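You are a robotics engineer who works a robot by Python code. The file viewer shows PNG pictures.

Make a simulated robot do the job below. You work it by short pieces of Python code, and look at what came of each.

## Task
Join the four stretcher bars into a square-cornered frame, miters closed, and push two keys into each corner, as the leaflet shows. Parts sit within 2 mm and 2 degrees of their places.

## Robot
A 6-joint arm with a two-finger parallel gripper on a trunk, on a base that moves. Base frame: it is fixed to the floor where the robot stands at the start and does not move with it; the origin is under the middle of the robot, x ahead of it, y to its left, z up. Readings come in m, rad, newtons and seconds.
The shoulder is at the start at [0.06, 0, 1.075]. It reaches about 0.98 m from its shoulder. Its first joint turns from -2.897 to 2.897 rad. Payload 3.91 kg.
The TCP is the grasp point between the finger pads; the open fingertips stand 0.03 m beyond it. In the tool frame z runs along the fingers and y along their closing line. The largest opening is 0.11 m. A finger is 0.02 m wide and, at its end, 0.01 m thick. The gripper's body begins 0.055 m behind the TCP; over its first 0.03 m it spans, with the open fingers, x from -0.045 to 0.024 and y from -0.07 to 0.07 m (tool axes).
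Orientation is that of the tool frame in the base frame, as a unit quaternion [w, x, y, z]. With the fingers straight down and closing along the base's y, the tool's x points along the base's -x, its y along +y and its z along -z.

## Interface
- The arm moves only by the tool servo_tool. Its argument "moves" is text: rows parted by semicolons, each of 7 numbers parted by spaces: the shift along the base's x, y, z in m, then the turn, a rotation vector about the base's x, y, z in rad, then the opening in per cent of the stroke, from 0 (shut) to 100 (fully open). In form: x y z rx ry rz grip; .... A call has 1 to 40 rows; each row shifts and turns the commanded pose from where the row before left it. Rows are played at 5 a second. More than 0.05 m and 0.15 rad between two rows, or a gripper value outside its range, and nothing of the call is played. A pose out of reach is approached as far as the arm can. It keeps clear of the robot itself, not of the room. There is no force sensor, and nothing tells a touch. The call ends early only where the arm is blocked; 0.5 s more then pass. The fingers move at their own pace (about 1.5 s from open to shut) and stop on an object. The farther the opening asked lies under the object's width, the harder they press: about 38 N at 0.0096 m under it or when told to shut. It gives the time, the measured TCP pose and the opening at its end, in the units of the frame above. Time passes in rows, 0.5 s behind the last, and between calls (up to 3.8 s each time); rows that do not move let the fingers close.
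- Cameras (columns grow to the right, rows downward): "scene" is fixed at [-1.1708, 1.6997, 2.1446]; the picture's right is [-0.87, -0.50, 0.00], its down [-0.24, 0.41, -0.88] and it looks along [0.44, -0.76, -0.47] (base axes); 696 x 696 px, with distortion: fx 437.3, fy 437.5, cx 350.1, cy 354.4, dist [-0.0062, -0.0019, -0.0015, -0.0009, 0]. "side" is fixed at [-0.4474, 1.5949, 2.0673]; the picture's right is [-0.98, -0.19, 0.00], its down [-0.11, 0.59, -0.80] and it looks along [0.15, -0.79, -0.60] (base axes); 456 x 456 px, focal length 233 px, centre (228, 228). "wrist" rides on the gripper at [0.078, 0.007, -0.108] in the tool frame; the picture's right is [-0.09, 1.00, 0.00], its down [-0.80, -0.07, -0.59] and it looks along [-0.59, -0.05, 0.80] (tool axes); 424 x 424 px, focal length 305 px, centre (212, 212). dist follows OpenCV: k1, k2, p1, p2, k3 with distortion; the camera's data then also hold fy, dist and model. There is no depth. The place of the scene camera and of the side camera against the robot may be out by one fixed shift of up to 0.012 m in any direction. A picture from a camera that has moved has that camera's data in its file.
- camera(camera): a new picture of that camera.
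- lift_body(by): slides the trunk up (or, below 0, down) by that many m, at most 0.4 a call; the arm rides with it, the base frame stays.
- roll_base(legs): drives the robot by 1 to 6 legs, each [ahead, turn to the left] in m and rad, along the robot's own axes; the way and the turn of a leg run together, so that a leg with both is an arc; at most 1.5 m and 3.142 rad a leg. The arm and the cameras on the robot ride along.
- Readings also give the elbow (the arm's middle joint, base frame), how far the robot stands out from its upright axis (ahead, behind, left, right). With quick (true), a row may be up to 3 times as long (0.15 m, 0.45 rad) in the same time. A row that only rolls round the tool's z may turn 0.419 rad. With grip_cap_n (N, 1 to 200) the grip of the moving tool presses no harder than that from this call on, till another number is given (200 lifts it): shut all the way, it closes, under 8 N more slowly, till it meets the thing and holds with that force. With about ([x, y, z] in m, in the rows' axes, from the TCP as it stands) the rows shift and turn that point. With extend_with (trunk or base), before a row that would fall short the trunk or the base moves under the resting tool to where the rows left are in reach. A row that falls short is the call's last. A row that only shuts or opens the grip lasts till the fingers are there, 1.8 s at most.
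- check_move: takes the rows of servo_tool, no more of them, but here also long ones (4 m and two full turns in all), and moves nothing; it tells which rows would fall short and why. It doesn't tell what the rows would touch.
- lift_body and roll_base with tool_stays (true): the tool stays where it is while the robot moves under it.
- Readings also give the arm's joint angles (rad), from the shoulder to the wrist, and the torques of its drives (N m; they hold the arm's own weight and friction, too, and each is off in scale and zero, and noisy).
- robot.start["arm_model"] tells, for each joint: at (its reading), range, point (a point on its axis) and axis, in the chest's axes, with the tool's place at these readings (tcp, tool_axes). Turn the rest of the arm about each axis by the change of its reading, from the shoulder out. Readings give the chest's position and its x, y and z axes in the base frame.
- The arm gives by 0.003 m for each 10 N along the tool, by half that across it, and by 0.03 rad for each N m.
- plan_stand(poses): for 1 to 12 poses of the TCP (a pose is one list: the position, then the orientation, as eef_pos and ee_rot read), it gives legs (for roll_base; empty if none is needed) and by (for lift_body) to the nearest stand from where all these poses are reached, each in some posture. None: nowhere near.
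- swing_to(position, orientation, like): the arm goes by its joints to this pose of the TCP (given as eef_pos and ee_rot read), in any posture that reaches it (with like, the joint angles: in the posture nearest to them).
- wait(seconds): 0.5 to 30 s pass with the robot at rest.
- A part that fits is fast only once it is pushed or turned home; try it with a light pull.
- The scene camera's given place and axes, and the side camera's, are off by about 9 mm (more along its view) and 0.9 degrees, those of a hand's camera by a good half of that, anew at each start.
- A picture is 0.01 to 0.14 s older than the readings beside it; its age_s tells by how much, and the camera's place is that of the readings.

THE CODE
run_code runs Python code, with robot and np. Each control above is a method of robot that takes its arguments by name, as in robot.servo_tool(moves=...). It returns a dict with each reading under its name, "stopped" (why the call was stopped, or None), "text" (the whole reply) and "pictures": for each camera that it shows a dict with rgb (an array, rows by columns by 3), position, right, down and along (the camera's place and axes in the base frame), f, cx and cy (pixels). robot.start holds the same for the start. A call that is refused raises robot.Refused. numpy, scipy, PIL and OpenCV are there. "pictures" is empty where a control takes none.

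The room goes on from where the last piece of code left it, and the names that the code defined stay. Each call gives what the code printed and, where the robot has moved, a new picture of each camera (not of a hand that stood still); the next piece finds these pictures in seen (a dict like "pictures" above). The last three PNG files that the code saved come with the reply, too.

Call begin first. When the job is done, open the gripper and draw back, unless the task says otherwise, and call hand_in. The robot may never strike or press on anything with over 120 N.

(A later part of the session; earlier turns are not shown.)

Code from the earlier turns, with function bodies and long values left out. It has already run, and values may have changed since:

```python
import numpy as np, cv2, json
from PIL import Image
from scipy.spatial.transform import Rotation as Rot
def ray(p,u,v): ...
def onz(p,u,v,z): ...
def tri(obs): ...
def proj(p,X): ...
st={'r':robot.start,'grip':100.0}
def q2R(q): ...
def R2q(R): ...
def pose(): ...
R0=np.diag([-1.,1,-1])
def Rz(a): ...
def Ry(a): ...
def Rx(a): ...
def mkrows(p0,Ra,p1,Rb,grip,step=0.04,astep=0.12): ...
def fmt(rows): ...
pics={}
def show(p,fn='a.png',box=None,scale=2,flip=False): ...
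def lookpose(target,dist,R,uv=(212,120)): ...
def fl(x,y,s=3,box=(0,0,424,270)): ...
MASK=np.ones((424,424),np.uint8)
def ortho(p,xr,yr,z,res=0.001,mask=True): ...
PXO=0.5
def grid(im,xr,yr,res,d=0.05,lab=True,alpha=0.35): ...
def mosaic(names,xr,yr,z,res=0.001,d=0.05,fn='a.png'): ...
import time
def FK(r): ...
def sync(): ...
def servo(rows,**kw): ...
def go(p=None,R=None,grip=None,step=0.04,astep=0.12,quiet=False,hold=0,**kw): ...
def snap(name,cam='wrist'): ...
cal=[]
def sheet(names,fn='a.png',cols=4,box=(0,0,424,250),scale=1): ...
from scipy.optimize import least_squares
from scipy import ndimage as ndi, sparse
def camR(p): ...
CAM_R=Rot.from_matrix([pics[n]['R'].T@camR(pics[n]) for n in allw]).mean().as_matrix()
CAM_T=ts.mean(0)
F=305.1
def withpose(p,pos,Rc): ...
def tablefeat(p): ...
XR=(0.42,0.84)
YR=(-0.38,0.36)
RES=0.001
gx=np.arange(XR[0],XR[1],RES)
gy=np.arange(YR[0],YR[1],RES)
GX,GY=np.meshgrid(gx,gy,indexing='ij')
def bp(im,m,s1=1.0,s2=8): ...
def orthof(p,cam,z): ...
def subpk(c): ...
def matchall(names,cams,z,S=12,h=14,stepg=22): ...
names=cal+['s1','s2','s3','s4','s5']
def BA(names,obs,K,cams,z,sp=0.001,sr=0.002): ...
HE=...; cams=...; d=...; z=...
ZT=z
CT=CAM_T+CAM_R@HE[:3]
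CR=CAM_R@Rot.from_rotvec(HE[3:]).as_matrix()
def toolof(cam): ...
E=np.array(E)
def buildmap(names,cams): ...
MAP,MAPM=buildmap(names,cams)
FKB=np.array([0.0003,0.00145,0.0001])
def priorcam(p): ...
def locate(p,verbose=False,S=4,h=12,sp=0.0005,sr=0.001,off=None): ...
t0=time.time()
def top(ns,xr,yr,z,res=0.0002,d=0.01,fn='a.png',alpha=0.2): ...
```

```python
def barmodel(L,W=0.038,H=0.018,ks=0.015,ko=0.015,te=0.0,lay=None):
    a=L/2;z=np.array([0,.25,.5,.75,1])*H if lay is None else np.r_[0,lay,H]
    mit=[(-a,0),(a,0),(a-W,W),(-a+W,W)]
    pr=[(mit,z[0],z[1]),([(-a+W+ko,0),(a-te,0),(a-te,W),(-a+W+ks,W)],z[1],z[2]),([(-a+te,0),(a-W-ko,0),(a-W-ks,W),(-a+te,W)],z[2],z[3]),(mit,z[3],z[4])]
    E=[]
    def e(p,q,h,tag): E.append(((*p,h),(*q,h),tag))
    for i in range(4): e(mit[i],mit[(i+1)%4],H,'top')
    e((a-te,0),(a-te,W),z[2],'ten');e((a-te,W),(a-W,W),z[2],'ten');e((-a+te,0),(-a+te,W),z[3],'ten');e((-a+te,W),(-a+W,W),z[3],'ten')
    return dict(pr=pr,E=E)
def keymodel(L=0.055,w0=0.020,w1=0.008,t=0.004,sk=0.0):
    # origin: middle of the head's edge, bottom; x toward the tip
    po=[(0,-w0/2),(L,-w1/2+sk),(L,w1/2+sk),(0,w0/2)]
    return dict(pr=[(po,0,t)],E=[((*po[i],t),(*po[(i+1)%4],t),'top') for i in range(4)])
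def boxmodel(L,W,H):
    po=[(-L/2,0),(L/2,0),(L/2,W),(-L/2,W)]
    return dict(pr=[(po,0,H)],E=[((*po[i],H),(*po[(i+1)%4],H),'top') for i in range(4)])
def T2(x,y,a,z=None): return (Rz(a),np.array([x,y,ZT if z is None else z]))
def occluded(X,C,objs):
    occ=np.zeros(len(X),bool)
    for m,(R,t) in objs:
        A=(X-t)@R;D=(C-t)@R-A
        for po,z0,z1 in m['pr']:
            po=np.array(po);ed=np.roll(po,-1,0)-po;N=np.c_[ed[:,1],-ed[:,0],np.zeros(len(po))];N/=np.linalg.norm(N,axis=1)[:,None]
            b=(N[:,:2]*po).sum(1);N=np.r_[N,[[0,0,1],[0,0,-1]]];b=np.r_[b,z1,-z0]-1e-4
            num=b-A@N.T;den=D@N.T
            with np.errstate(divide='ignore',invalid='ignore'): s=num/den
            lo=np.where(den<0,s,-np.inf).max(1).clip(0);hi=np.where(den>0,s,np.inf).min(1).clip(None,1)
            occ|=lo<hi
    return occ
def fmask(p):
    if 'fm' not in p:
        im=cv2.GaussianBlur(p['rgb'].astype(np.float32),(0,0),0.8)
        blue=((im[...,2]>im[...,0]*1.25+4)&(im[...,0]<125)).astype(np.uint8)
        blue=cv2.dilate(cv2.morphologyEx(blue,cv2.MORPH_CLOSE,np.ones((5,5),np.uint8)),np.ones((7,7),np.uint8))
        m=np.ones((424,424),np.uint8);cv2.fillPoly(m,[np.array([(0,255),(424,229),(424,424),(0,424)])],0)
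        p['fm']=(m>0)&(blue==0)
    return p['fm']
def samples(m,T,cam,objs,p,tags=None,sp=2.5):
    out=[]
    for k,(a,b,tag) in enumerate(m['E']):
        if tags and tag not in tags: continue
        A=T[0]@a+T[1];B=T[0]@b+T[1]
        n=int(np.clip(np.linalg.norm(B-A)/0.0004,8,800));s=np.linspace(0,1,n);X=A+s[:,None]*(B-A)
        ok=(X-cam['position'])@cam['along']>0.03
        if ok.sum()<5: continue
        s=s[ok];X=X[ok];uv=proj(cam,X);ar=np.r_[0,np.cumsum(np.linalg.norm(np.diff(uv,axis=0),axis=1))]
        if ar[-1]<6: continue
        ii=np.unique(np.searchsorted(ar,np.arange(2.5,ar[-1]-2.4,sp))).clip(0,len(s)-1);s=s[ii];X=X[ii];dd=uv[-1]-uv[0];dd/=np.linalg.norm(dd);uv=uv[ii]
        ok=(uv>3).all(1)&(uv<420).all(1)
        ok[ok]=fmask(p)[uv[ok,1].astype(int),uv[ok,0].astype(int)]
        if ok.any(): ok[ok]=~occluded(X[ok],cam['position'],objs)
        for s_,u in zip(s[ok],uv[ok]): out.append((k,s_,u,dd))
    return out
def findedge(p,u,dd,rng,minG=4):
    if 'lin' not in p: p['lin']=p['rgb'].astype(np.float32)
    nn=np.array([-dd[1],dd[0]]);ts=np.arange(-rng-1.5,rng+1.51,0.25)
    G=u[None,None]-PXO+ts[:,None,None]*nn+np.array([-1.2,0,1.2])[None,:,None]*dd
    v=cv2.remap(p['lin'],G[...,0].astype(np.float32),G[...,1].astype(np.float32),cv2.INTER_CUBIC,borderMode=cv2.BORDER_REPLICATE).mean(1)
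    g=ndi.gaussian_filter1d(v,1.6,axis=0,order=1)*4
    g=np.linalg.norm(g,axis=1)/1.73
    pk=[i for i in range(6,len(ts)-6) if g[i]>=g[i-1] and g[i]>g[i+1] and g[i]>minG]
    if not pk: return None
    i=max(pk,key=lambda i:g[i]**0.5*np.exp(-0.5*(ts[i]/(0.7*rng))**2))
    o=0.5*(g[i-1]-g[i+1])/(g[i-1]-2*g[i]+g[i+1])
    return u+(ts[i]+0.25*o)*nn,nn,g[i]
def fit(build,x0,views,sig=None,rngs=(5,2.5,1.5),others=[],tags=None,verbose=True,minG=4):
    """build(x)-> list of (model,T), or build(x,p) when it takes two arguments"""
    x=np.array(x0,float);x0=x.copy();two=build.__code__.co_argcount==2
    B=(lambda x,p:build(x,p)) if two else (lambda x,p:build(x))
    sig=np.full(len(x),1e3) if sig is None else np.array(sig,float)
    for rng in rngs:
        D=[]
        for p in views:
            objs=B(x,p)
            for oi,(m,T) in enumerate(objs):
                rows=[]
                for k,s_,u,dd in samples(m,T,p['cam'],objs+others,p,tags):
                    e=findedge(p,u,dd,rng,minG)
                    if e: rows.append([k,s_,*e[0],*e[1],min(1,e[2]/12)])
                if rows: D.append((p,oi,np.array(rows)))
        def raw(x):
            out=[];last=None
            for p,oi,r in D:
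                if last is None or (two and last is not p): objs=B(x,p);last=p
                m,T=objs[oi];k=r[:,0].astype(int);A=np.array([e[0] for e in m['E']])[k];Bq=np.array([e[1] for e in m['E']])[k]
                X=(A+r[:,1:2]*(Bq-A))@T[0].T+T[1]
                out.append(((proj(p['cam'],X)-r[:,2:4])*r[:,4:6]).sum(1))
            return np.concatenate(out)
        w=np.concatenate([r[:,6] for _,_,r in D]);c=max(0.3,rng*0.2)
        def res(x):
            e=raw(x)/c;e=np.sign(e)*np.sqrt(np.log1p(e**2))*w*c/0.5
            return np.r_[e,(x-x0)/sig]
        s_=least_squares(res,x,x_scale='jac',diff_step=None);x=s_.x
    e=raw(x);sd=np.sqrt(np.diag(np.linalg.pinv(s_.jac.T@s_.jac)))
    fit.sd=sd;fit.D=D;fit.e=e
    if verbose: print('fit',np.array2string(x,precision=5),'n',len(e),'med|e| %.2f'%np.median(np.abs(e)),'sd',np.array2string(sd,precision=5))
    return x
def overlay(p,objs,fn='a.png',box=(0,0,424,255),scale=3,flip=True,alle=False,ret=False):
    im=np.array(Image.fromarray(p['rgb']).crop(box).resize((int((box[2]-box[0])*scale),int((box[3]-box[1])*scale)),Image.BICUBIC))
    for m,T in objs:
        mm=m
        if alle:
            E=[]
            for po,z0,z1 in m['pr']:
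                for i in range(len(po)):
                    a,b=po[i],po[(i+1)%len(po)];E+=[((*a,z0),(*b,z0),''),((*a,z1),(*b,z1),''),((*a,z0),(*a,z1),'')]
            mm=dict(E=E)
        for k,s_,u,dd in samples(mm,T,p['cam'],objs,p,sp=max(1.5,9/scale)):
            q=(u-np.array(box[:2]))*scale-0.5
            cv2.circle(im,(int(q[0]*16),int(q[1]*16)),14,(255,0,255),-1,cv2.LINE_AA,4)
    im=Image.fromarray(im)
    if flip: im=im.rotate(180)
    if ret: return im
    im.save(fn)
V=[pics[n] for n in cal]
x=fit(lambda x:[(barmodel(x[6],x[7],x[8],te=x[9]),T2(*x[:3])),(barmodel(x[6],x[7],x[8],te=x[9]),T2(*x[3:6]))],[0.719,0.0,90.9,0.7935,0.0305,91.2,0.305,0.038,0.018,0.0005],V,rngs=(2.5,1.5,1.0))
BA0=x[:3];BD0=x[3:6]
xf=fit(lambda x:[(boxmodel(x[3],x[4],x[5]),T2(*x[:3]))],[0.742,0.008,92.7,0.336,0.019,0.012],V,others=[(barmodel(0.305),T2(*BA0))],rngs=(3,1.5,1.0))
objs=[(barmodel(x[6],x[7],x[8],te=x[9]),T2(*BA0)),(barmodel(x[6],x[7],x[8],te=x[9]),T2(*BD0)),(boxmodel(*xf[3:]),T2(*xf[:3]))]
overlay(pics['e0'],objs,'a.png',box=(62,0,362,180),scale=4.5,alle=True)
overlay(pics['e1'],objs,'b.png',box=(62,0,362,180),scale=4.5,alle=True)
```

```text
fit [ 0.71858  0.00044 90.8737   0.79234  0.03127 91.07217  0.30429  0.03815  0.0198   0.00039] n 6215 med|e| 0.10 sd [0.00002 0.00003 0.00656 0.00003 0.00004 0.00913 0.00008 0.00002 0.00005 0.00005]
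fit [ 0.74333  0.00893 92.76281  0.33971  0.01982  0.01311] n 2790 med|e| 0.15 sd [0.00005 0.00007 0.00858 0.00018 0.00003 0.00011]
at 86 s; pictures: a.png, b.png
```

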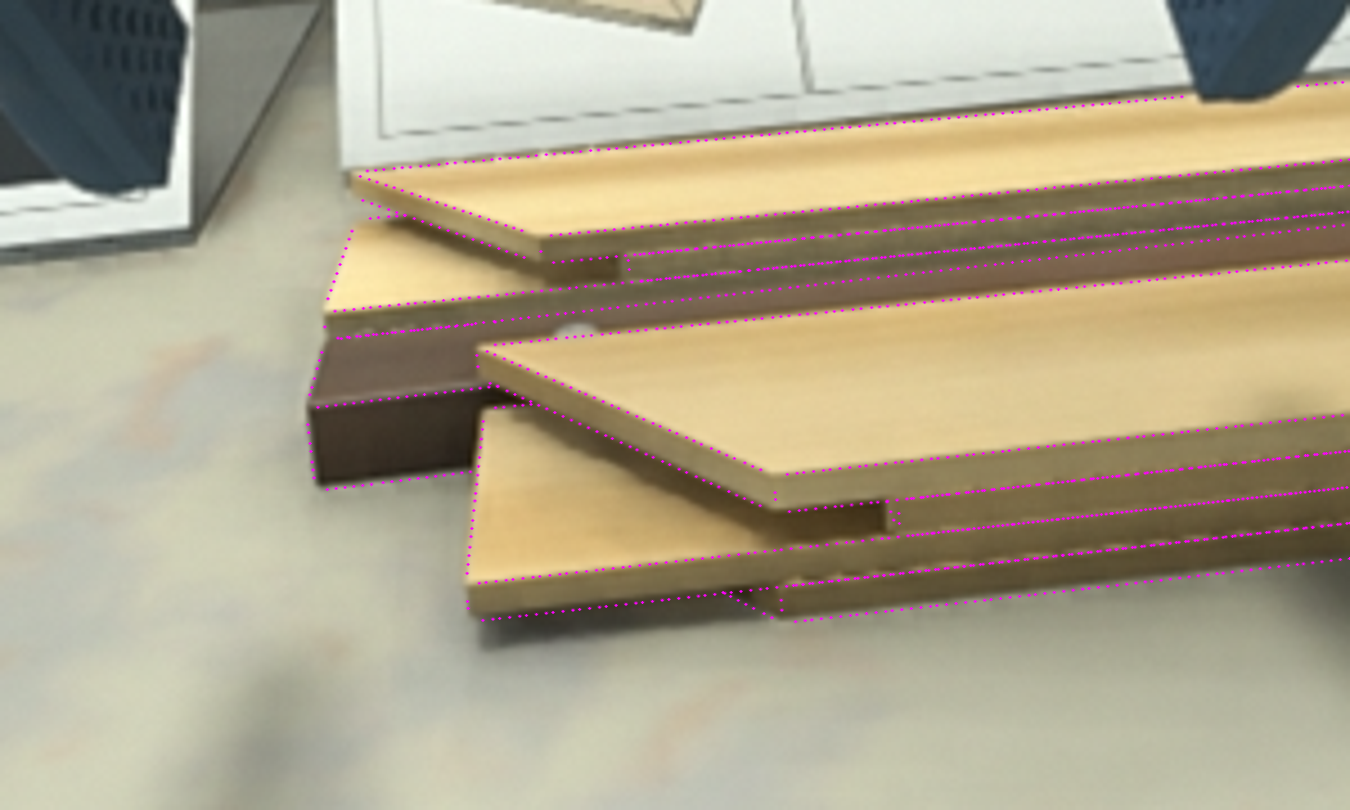

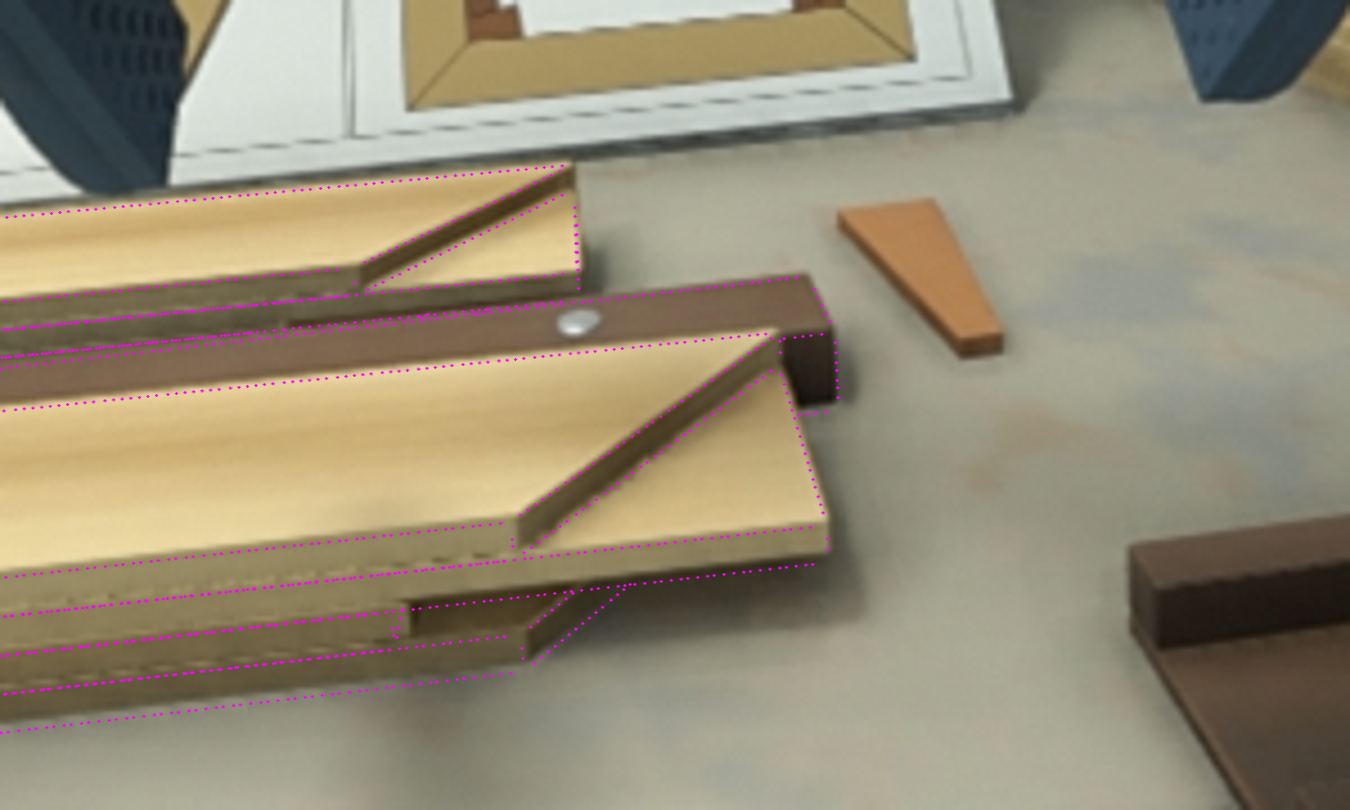

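```python
def planeview(cam,O,U,Vv,ur,vr,res):
    us=np.arange(ur[0],ur[1],res);vs=np.arange(vr[1],vr[0],-res);UU,VV=np.meshgrid(us,vs)
    uv=(proj(cam,O+UU.reshape(-1,1)*U+VV.reshape(-1,1)*Vv)-PXO).astype(np.float32)
    return cv2.remap(cam['rgb'],uv[:,0].reshape(UU.shape),uv[:,1].reshape(UU.shape),cv2.INTER_CUBIC)
R_,t_=T2(*BA0);ims=[]
for n,ur in (('e0',(0.085,0.16)),('e1',(-0.16,-0.085))):
    im=planeview(pics[n]['cam'],t_+R_@[0,0.0381,0],R_[:,0],np.array([0,0,1.]),ur,(-0.003,0.024),0.00005)
    im=np.clip(im.astype(float)*1.4,0,255).astype(np.uint8)
    for k in range(-2,24):
        y=int((0.024-k*0.001)/0.00005)
        for x0 in (0,400,700,1100,1480): cv2.line(im,(x0,y),(x0+(24 if k%5==0 else 10),y),(255,0,255),1)
    ims.append(im)
Image.fromarray(np.vstack(ims)).save('a.png')
xk=fit(lambda x:[(keymodel(*x[3:8]),T2(*x[:3]))],[0.532,0.222,-122,0.055,0.02,0.008,0.004,0],[pics[n] for n in ('c10','c11','c7','s5','c19')],rngs=(8,4,2,1))
xk2=fit(lambda x:[(keymodel(*x[3:8]),T2(*x[:3]))],[0.792,-0.181,184,0.055,0.02,0.008,0.004,0],[pics[n] for n in ('c0','c15','c17','s1','c2')],rngs=(8,4,2,1))
xs=fit(lambda x:[(barmodel(x[3],x[4],x[5],te=0.0004),T2(*x[:3]))],[0.585,0.273,1.5,0.254,0.038,0.0198],[pics[n] for n in ('c10','c11','c7','s5','s4')],rngs=(5,3,2,1))
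overlay(pics['s5'],[(keymodel(*xk[3:8]),T2(*xk[:3])),(barmodel(*xs[3:6]),T2(*xs[:3]))],'b.png')
```

```text
fit [   0.53654    0.22935 -126.76448    0.05593    0.02088    0.00778    0.00404    0.00282] n 230 med|e| 0.11 sd [0.0001  0.00012 1.32585 0.00025 0.00017 0.00017 0.00015 0.00132]
fit [  0.7987   -0.18352 185.00203   0.05767   0.02339   0.01008   0.0017   -0.0004 ] n 135 med|e| 0.14 sd [0.00024 0.00023 1.99081 0.00035 0.00037 0.00033 0.00031 0.00205]
fit [0.58965 0.27682 1.71319 0.25326 0.03798 0.01982] n 865 med|e| 0.11 sd [0.00006 0.00004 0.01997 0.00013 0.00005 0.00009]
at 86 s; pictures: a.png, b.png
```

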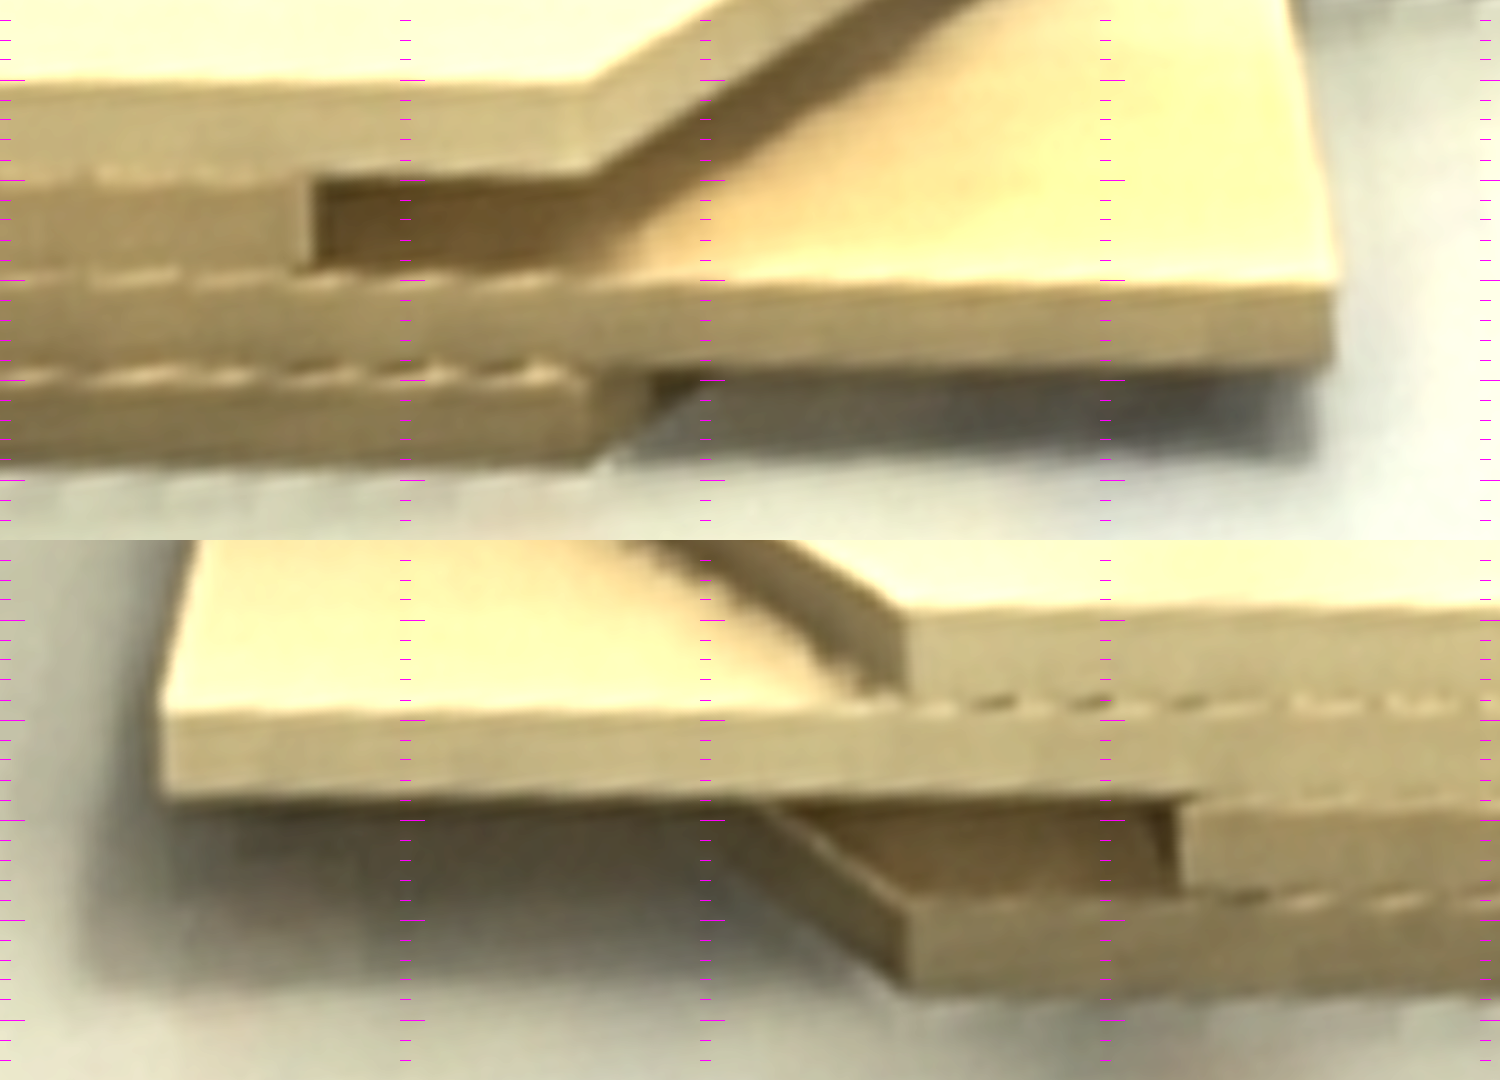

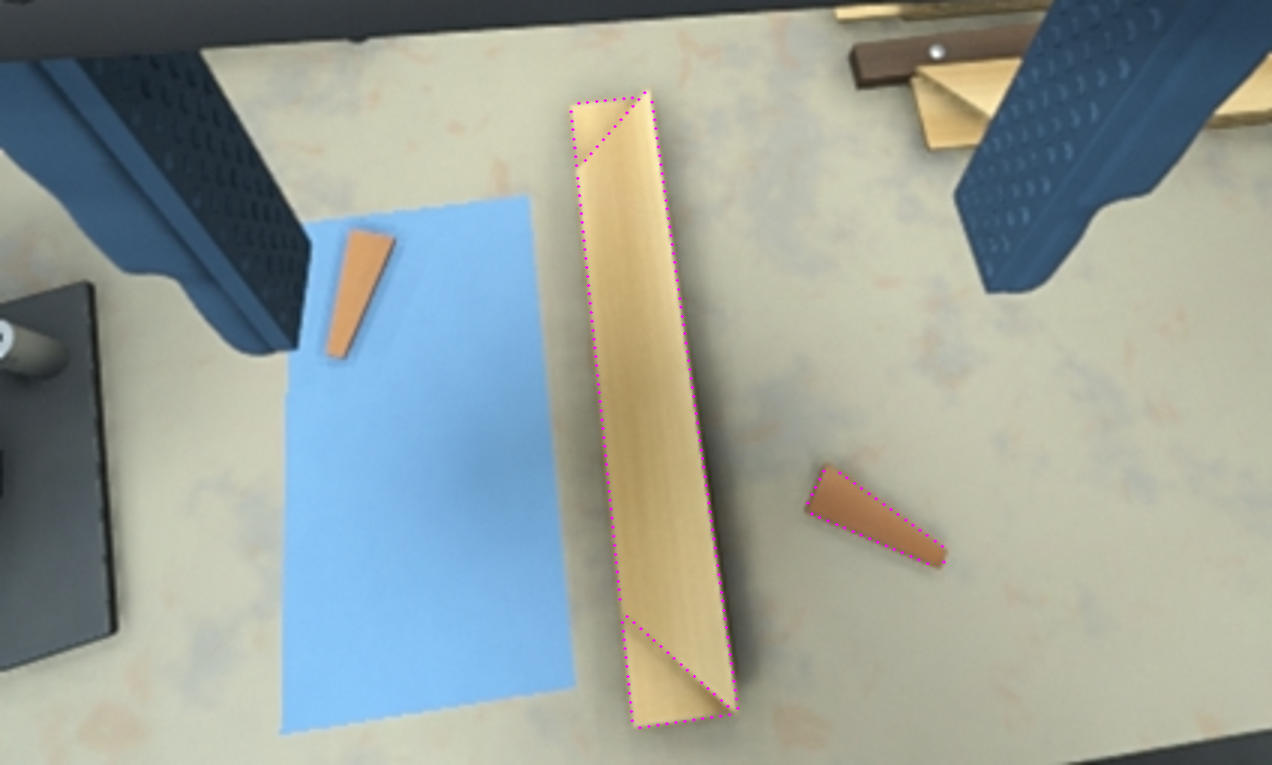

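```python
ZB=ZT+0.0007
LAY=[0.0047,0.0095,0.01435]
def BAR(L): return barmodel(L,0.0381,0.01905,ks=0.0139,ko=0.005,te=0.0005,lay=LAY)
LL,LS=0.3044,0.2536
BL,BS=BAR(LL),BAR(LS)
def TB(x,y,a): return T2(x,y,a,ZB)
FENCE=(boxmodel(*xf[3:]),T2(*xf[:3]));FA=xf[2]-90
MASK0=MASK.copy()
def tablefeat(p):
    im=p['rgb'].astype(np.float32)+4
    sm=cv2.GaussianBlur(im,(0,0),1.0)
    rg=np.log(sm[...,0]/sm[...,1]);bg=np.log(sm[...,2]/sm[...,1])
    m=fmask(p)&(sm[...,1]>50)&(rg>-0.09)&(rg<0.055)&(bg>-0.26)&(bg<0.03)
    m=cv2.morphologyEx(m.astype(np.uint8),cv2.MORPH_CLOSE,np.ones((7,7),np.uint8))
    m=cv2.erode(m,np.ones((7,7),np.uint8),borderValue=1)
    return np.stack([np.log(im[...,2]/im[...,0]),np.log(im[...,0]/im[...,1]),np.log(im.sum(2))],2),m
cnt=[0]
def see(name=None,verbose=True,**kw):
    if name is None: cnt[0]+=1;name='p%d'%cnt[0]
    p=snap(name);p['name']=name;locate(p,verbose,**kw);st['p']=p;return p
go([0.60,0.08,0.92],R0,grip=0,quiet=True)
go([0.60,0.08,ZT+0.038],R0,step=0.02,hold=2)
for i in range(11):
    p=see(verbose=False);print('cmd %.1f seen %.2f read %.1f n %d'%((st['cp'][2]-ZT)*1000,(p['t'][2]-ZT)*1000,(p['tcp'][2]-ZT)*1000,p['nm']),((p['t']-st['cp'])*1000).round(2),p['sd'].round(2),st['r']['joint torques'])
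    if p['t'][2]-st['cp'][2]>0.0025: break
    go(st['cp']+[0,0,-0.001],quiet=True,hold=1)
show(p,box=(0,0,424,260),flip=True,scale=3)
go(st['cp']+[0,0,0.02],quiet=True);
```

```text
at [0.6007 0.0814 0.8526] err mm [ 0.7  1.4 -3.7] fk [-1.   0.2 -4.6] rot [ 0.34  0.11 -0.46] open 0.0 t 89.3
cmd 38.0 seen 34.49 read 34.3 n 88 [-0.2   1.57 -3.51] [0.04 0.04 0.06] [-0.12, -22.88, -0.28, -7.66, -0.02, -0.06, 0.03]
cmd 37.0 seen 34.33 read 34.2 n 88 [-0.2   1.61 -2.67] [0.04 0.04 0.06] [0.03, -23.61, -0.37, -7.75, 0.0, 0.04, 0.02]
cmd 36.0 seen 32.82 read 31.7 n 84 [ 0.68  0.78 -3.18] [0.04 0.04 0.06] [0.03, -23.67, -0.52, -7.94, 0.01, 0.0, -0.01]
cmd 35.0 seen 32.74 read 32.5 n 80 [-0.34  0.34 -2.26] [0.04 0.04 0.06] [0.21, -24.13, -0.56, -7.28, -0.01, -0.05, -0.01]
cmd 34.0 seen 31.92 read 31.4 n 79 [-0.14  0.34 -2.08] [0.04 0.04 0.06] [0.0, -23.07, -0.53, -7.2, -0.07, 0.0, 0.1]
cmd 33.0 seen 31.90 read 31.3 n 79 [-0.16  0.33 -1.1 ] [0.04 0.04 0.06] [-0.21, -21.09, -0.47, -6.74, -0.07, -0.06, 0.05]
cmd 32.0 seen 31.88 read 31.3 n 79 [-0.17  0.32 -0.12] [0.04 0.04 0.06] [-0.06, -21.99, -0.44, -6.85, -0.02, -0.05, 0.04]
cmd 31.0 seen 31.86 read 31.3 n 79 [-0.18  0.33  0.86] [0.04 0.04 0.06] [-0.03, -21.0, -0.48, -6.31, -0.07, -0.08, 0.04]
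cmd 30.0 seen 31.92 read 31.3 n 79 [-0.23  0.26  1.92] [0.04 0.04 0.06] [0.53, -16.98, -0.46, -3.97, -0.12, 0.22, -0.03]
cmd 29.0 seen 31.89 read 31.3 n 79 [-0.21  0.25  2.89] [0.04 0.04 0.06] [0.41, -17.8, -0.48, -4.07, -0.22, 0.27, 0.05]
at 94 s; pictures: scene, wrist, side, a.png
```

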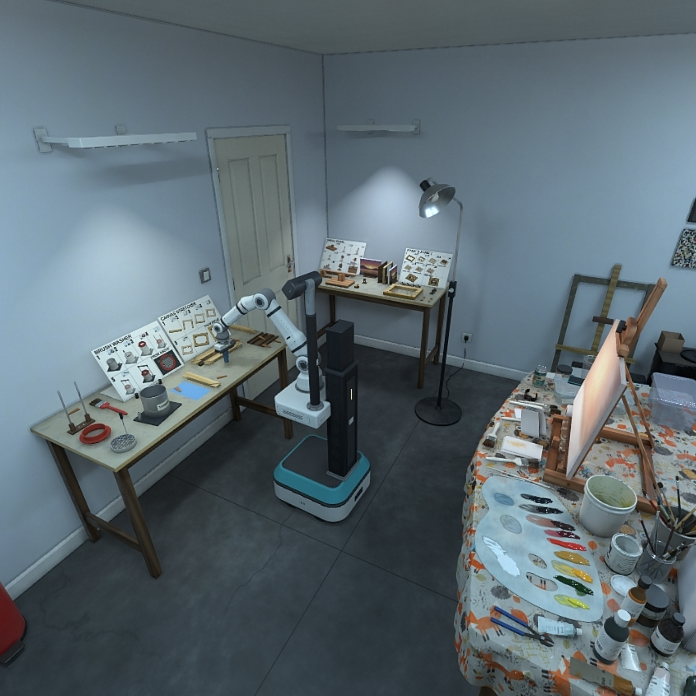

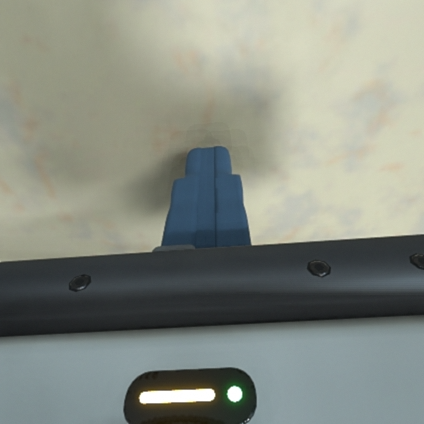

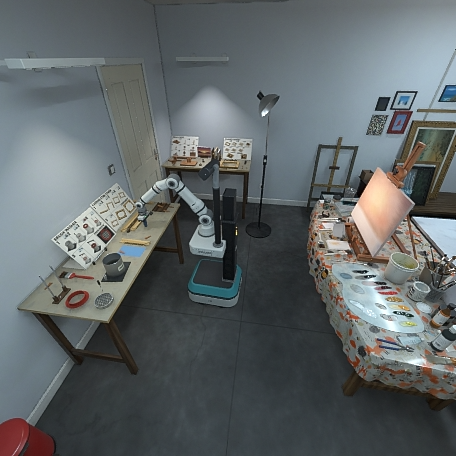

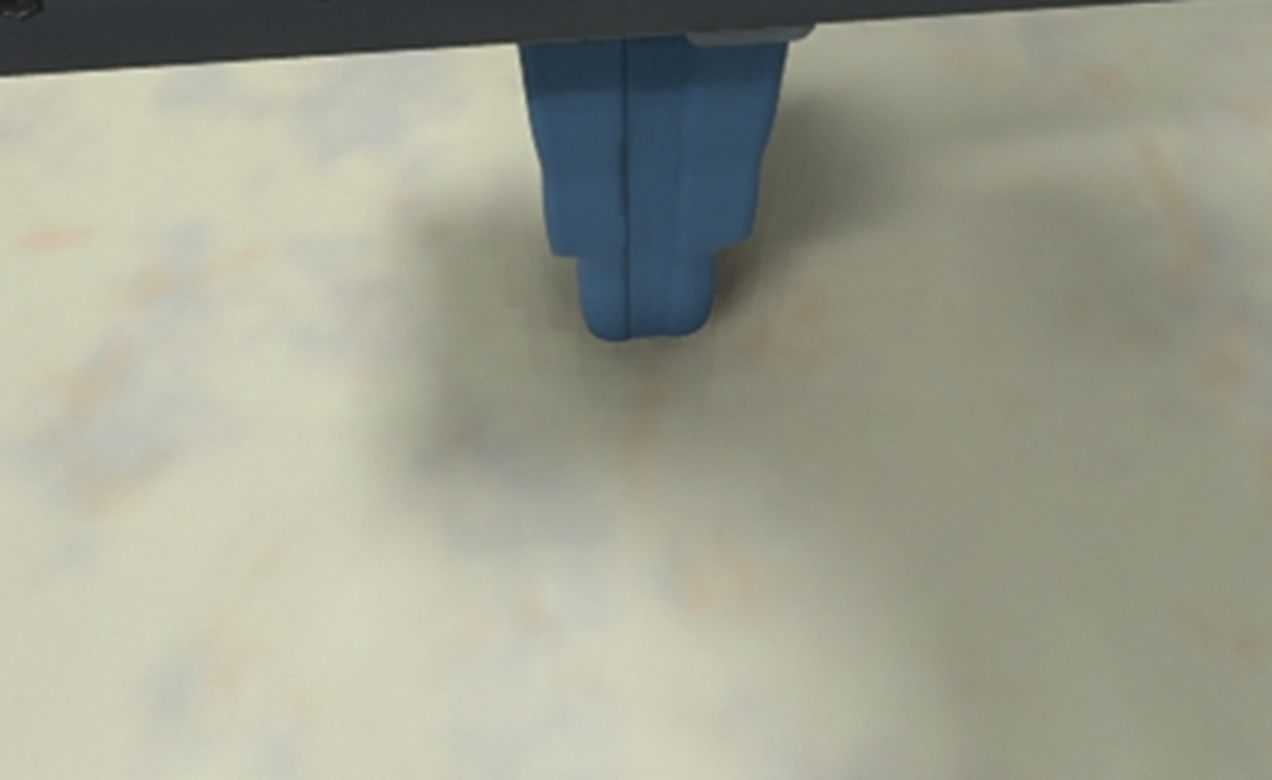

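```python
ZC=ZT+0.0319
def lift(by):
    r=robot.lift_body(by=by);st['r']=r;st['cp']=st['cp']+[0,0,by];return r
def rep(tag=''):
    p=see(verbose=False);print(tag,'seen',((p['t']-[0.6,0.08,ZC])*1000).round(2),'-cmd',((p['t']-st['cp'])*1000).round(2),'rot',np.degrees(Rot.from_matrix(p['Rt']@st['cR'].T).as_rotvec()).round(2),st['r']['joint angles'],st['r']['chest position'],st['r']['clock']);return p
rep()
for b in (-0.0003,-0.0003,-0.0003,0.0003,0.0003,0.001,-0.002):
    try: lift(b);rep('lift %.1f'%(b*1000))
    except robot.Refused as e: print(e);break
servo([[0]*6+[0]]);rep('zero')
st['r']=robot.wait(seconds=2);rep('wait')
for i in range(8):
    servo([[0.001,0,0,0,0,0,0]]);rep('x+1')
for i in range(5):
    servo([[0,0.0005,0,0,0,0,0]]);rep('y+.5')
```

```text
seen [-0.1   0.2  14.69] -cmd [-0.1   0.2  -2.41] rot [ 0.31  0.15 -0.46] [-0.145, 0.539, 0.0, 1.73, 0.007, 0.874, 0.15] [0.0001, -0.0013, 0.9549] 94.5
lift -0.3 seen [-0.14  0.24 14.7 ] -cmd [-0.14  0.24 -2.1 ] rot [ 0.29  0.15 -0.46] [-0.145, 0.541, 0.0, 1.73, 0.007, 0.874, 0.15] [-0.0001, -0.0013, 0.955] 94.9
lift -0.3 seen [-0.14  0.2  14.65] -cmd [-0.14  0.2  -1.85] rot [ 0.29  0.16 -0.46] [-0.145, 0.541, 0.0, 1.73, 0.007, 0.874, 0.15] [-0.0001, -0.0013, 0.955] 95.4
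lift -0.3 seen [-0.15  0.22 14.67] -cmd [-0.15  0.22 -1.53] rot [ 0.28  0.17 -0.47] [-0.145, 0.541, 0.0, 1.73, 0.007, 0.874, 0.15] [-0.0001, -0.0013, 0.955] 95.9
lift 0.3 seen [-0.15  0.2  14.61] -cmd [-0.15  0.2  -1.89] rot [ 0.29  0.15 -0.46] [-0.145, 0.541, 0.0, 1.73, 0.007, 0.874, 0.15] [-0.0001, -0.0013, 0.955] 96.4
lift 0.3 seen [-0.16  0.23 14.62] -cmd [-0.16  0.23 -2.18] rot [ 0.28  0.14 -0.47] [-0.145, 0.541, 0.0, 1.73, 0.007, 0.874, 0.15] [-0.0001, -0.0013, 0.955] 96.9
lift 1.0 seen [-0.03  0.26 15.33] -cmd [-0.03  0.26 -2.47] rot [ 0.28  0.19 -0.45] [-0.145, 0.539, 0.0, 1.728, 0.007, 0.876, 0.15] [-0.0002, -0.0013, 0.955] 97.4
lift -2.0 seen [-0.18  0.04 13.49] -cmd [-0.18  0.04 -2.31] rot [ 0.26  0.21 -0.45] [-0.145, 0.541, 0.0, 1.73, 0.007, 0.873, 0.148] [-0.0001, -0.0013, 0.955] 98.1
zero seen [-0.21  0.15 13.54] -cmd [-0.21  0.15 -2.26] rot [ 0.25  0.18 -0.47] [-0.145, 0.541, 0.0, 1.73, 0.007, 0.873, 0.148] [-0.0002, -0.0013, 0.955] 98.3
wait seen [-0.16  0.15 13.47] -cmd [-0.16  0.15 -2.33] rot [ 0.25  0.2  -0.47] [-0.145, 0.541, 0.0, 1.73, 0.007, 0.871, 0.148] [-0.0001, -0.0013, 0.955] 100.3
x+1 seen [ 0.86  0.59 13.27] -cmd [-0.14  0.59 -2.53] rot [ 0.26  0.2  -0.48] [-0.145, 0.545, 0.0, 1.726, 0.007, 0.873, 0.15] [-0.0, -0.0012, 0.955] 100.8
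x+1 seen [ 1.52 -0.09 12.95] -cmd [-0.48 -0.09 -2.85] rot [ 0.25  0.23 -0.45] [-0.145, 0.546, 0.0, 1.724, 0.007, 0.873, 0.148] [-0.0001, -0.0013, 0.955] 101.2
x+1 seen [ 2.56  0.27 13.69] -cmd [-0.44  0.27 -2.11] rot [ 0.27  0.22 -0.47] [-0.145, 0.546, 0.0, 1.721, 0.007, 0.876, 0.148] [-0.0001, -0.0013, 0.955] 101.6
x+1 seen [ 4.06 -0.03 13.27] -cmd [ 0.06 -0.03 -2.53] rot [ 0.3   0.15 -0.44] [-0.143, 0.55, 0.0, 1.716, 0.007, 0.878, 0.148] [-0.0, -0.0013, 0.955] 102.2
x+1 seen [ 5.04  0.46 13.13] -cmd [ 0.04  0.46 -2.67] rot [ 0.29  0.18 -0.47] [-0.145, 0.553, 0.0, 1.71, 0.007, 0.88, 0.148] [-0.0001, -0.0012, 0.955] 102.6
x+1 seen [ 6.11  1.01 14.11] -cmd [ 0.11  1.01 -1.69] rot [ 0.27  0.2  -0.47] [-0.145, 0.555, 0.0, 1.707, 0.007, 0.883, 0.15] [-0.0001, -0.0013, 0.955] 103.1
x+1 seen [ 6.87  0.25 12.43] -cmd [-0.13  0.25 -3.37] rot [ 0.27  0.2  -0.48] [-0.143, 0.557, 0.0, 1.705, 0.007, 0.881, 0.148] [-0.0, -0.0013, 0.955] 103.6
x+1 seen [ 6.76  0.22 12.65] -cmd [-1.24  0.22 -3.15] rot [ 0.27  0.18 -0.48] [-0.143, 0.557, 0.0, 1.705, 0.007, 0.881, 0.148] [-0.0001, -0.0013, 0.955] 103.8
y+.5 seen [ 7.34  1.7  13.54] -cmd [-0.66  1.2  -2.26] rot [ 0.22  0.13 -0.5 ] [-0.147, 0.559, 0.0, 1.702, 0.007, 0.885, 0.15] [-0.0001, -0.0012, 0.955] 104.2
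y+.5 seen [ 7.29  1.7  13.38] -cmd [-0.71  0.7  -2.42] rot [ 0.25  0.15 -0.48] [-0.147, 0.559, 0.0, 1.702, 0.007, 0.885, 0.15] [-0.0002, -0.0013, 0.955] 104.5
y+.5 seen [ 8.49  2.16 12.79] -cmd [ 0.49  0.66 -3.01] rot [ 0.29  0.16 -0.47] [-0.147, 0.562, 0.0, 1.698, 0.007, 0.885, 0.15] [-0.0, -0.0012, 0.955] 105.1
y+.5 seen [ 8.12  3.11 12.52] -cmd [ 0.12  1.11 -3.28] rot [ 0.27  0.18 -0.49] [-0.148, 0.56, 0.0, 1.698, 0.007, 0.883, 0.152] [-0.0002, -0.0012, 0.955] 105.6
y+.5 seen [ 8.1   3.15 12.63] -cmd [ 0.1   0.65 -3.17] rot [ 0.28  0.19 -0.49] [-0.148, 0.56, 0.0, 1.7, 0.007, 0.883, 0.152] [-0.0001, -0.0013, 0.955] 105.9
at 106 s; pictures: scene, wrist, side
```

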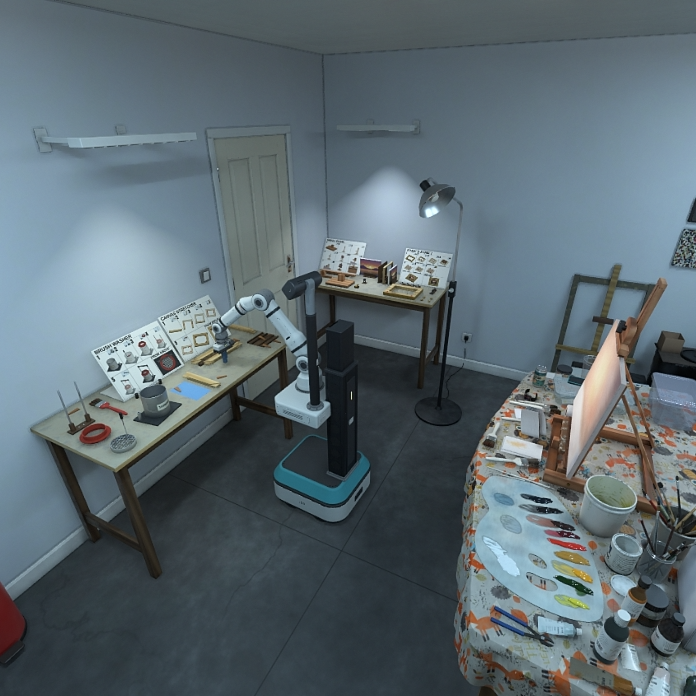

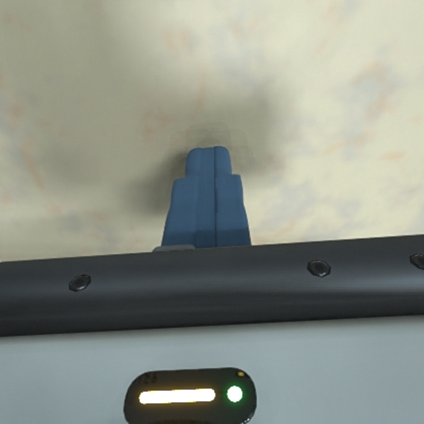

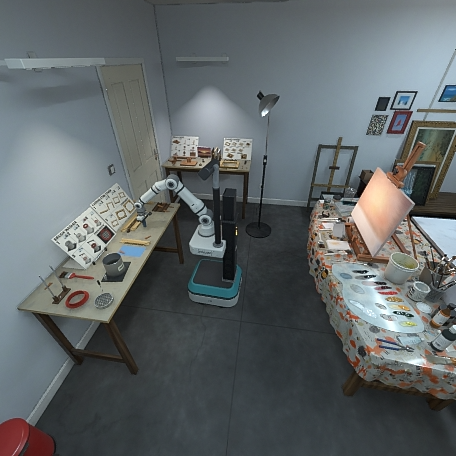

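```python
FO=np.array([xf[0],xf[1],0])+Rz(FA)@[-xf[4],0,0]
def Fp(u,v,z=0): return FO+Rz(FA)@[u,v,0]+[0,0,z]
def toF(p): return Rz(FA).T@(np.array(p)-FO)
def RF(yaw=0): return Rz(FA+yaw)@R0
st['bias']=np.array([0,0.0006,-0.0015]);st['rb']=np.radians([0.1,0.1,-0.35])
def gob(p,R,**kw):
    kw.setdefault('quiet',True)
    return go(np.array(p)-st['bias'],Rot.from_rotvec(-st['rb']).as_matrix()@R,**kw)
def fine(p,R,tol=0.0005,rtol=0.15,n=6,verbose=True,w=(1,1,1),**kw):
    kw.setdefault('step',0.02)
    for i in range(n):
        gob(p,R,hold=1,**kw);q=see(verbose=False)
        e=q['t']-p;er=Rot.from_matrix(q['Rt']@R.T).as_rotvec()
        g=1.0 if i==0 else 0.6
        ok=np.abs(e*w).max()<tol and np.degrees(np.abs(er)).max()<rtol
        if ok: break
        st['bias']=st['bias']+g*e;st['rb']=st['rb']+g*er
        assert np.abs(st['bias']).max()<0.008,st['bias']
    if verbose: print('fine',i+1,'err mm',(e*1000).round(2),'deg',np.degrees(er).round(2),'n',q['nm'],'bias',(st['bias']*1000).round(1),'open',st['r']['opening'])
    return q
print(toF([*BA0[:2],0]))
# nudge along the fence from the right end
gob([0.61,0.08,ZC+0.06],R0)
gob(Fp(-0.028,-0.176,ZC+0.06),RF())
fine(Fp(-0.028,-0.176,ZC+0.03),RF(),tol=0.001,rtol=0.3)
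overlay(st['p'],[(BL,TB(*BA0)),FENCE])
```

```text
[-0.0053 -0.0073  0.    ]
fine 3 err mm [ 0.37 -0.84  0.89] deg [ 0.05 -0.14 -0.09] n 40 bias [-1.6  1.1 -3.9] open 0.0
at 111 s; pictures: scene, wrist, side, a.png
```

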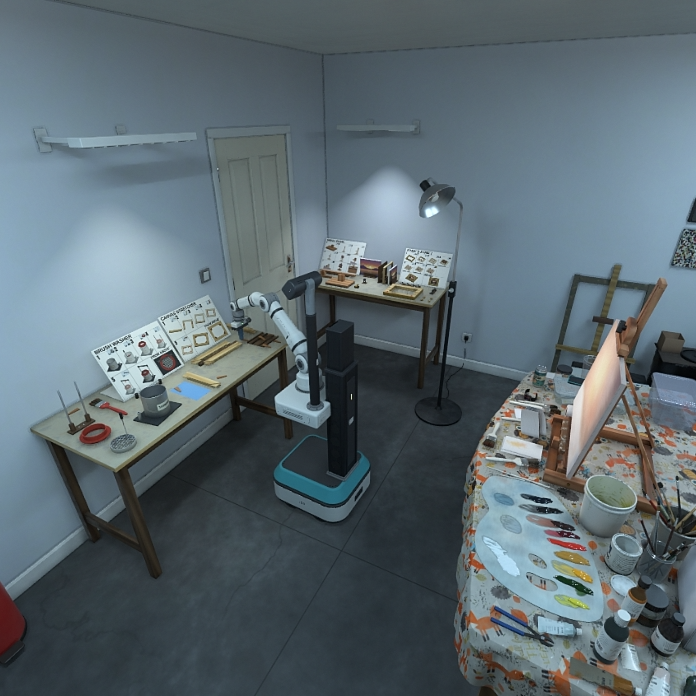

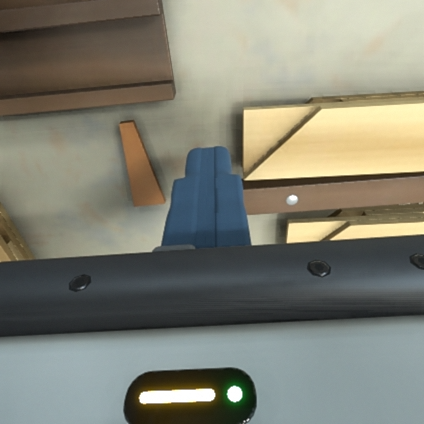

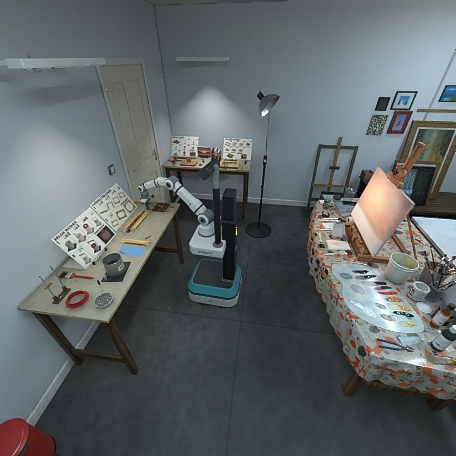

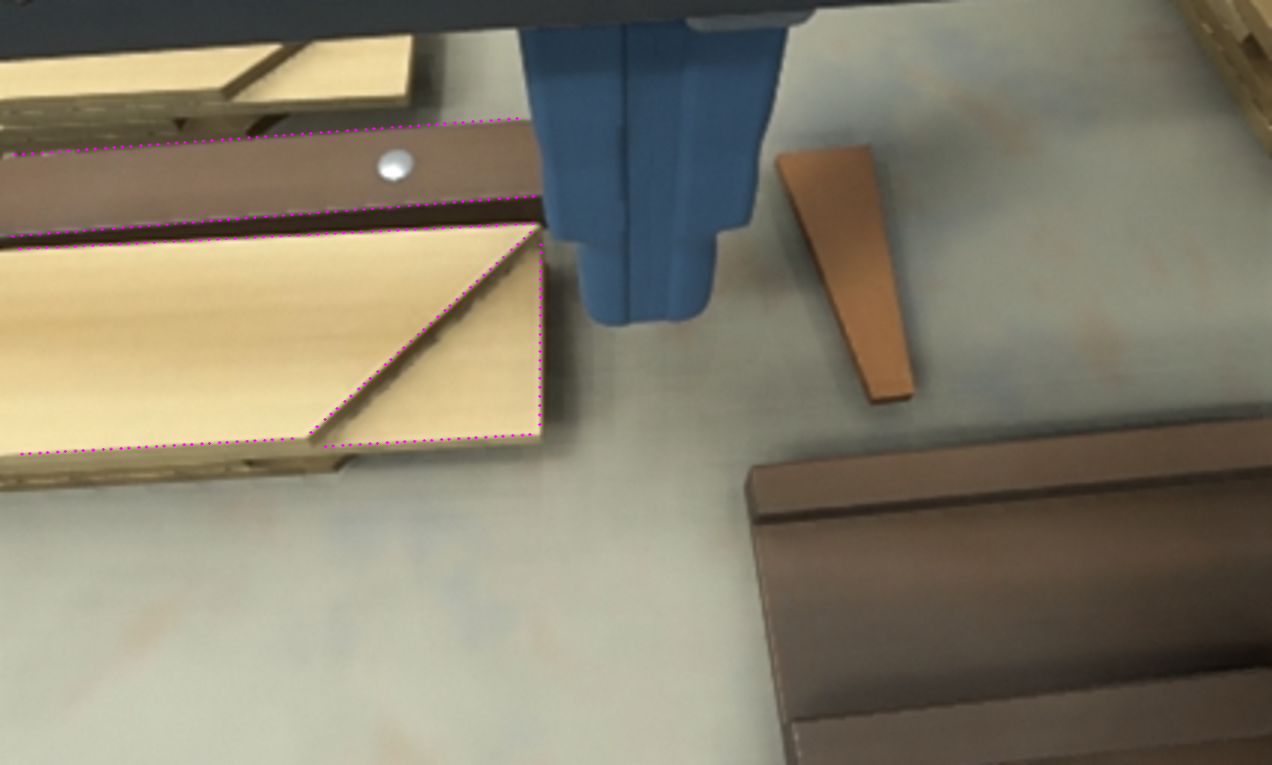

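```python
gob(Fp(-0.028,-0.176,ZC+0.006),RF(),step=0.01)
gob(Fp(-0.028,-0.1575,ZC+0.006),RF(),step=0.003)
gob(Fp(-0.028,-0.165,ZC+0.006),RF(),step=0.004)
gob(Fp(-0.028,-0.165,ZC+0.04),RF())
gob(Fp(-0.065,0.0,ZC+0.04),RF())
p=fine(Fp(-0.065,0.0,ZC+0.006),RF(),tol=0.001,rtol=0.3)
gob(Fp(-0.047,0.0,ZC+0.006),RF(),step=0.003,hold=1)
p=see();print(toF(p['t']),st['r']['joint torques'])
gob(Fp(-0.06,0.0,ZC+0.006),RF(),step=0.005)
gob(Fp(-0.06,0.0,ZC+0.05),RF(),grip=100)
def view(t,d=0.27,yaw=0,tilt=8,uv=(212,100),z=None,grip=100):
    R=Rz(yaw)@Ry(tilt)@R0
    go(lookpose((t[0],t[1],ZT+0.015 if z is None else z),d,R,uv),R,grip=grip,quiet=True,hold=2)
    return see(verbose=False)
V=[view((0.69,0.11)),view((0.70,-0.1))]
x=fit(lambda x:[(BL,TB(*x))],[*Fp(0,0.004)[:2],90+FA],V,others=[FENCE],rngs=(6,3,1.5));BA=x;print(toF([*x[:2],0]),x[2]-90-FA)
overlay(V[1],[(BL,TB(*BA)),FENCE])
```

```text
fine 2 err mm [-0.07 -0.38 -0.18] deg [ 0.06 -0.23 -0.09] n 42 bias [ 0.4  0.7 -3.9] open 0.0
loc n 26 tool [0.6748 0.0044 0.8575] vs prior [0.24 0.63 0.74] vs cmd [-1.47 -0.63 -2.64] sd [0.06 0.07 0.16]
[-0.0489 -0.0012  0.8575] [-0.19, -26.81, -0.47, -8.48, 0.01, -0.03, 0.05]
fit [ 0.72257  0.00979 92.52858] n 508 med|e| 0.15 sd [0.00002 0.00006 0.0169 ]
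[-0.0009  0.0019  0.    ] -0.23422558867579824
at 125 s; pictures: scene, wrist, side, a.png
```

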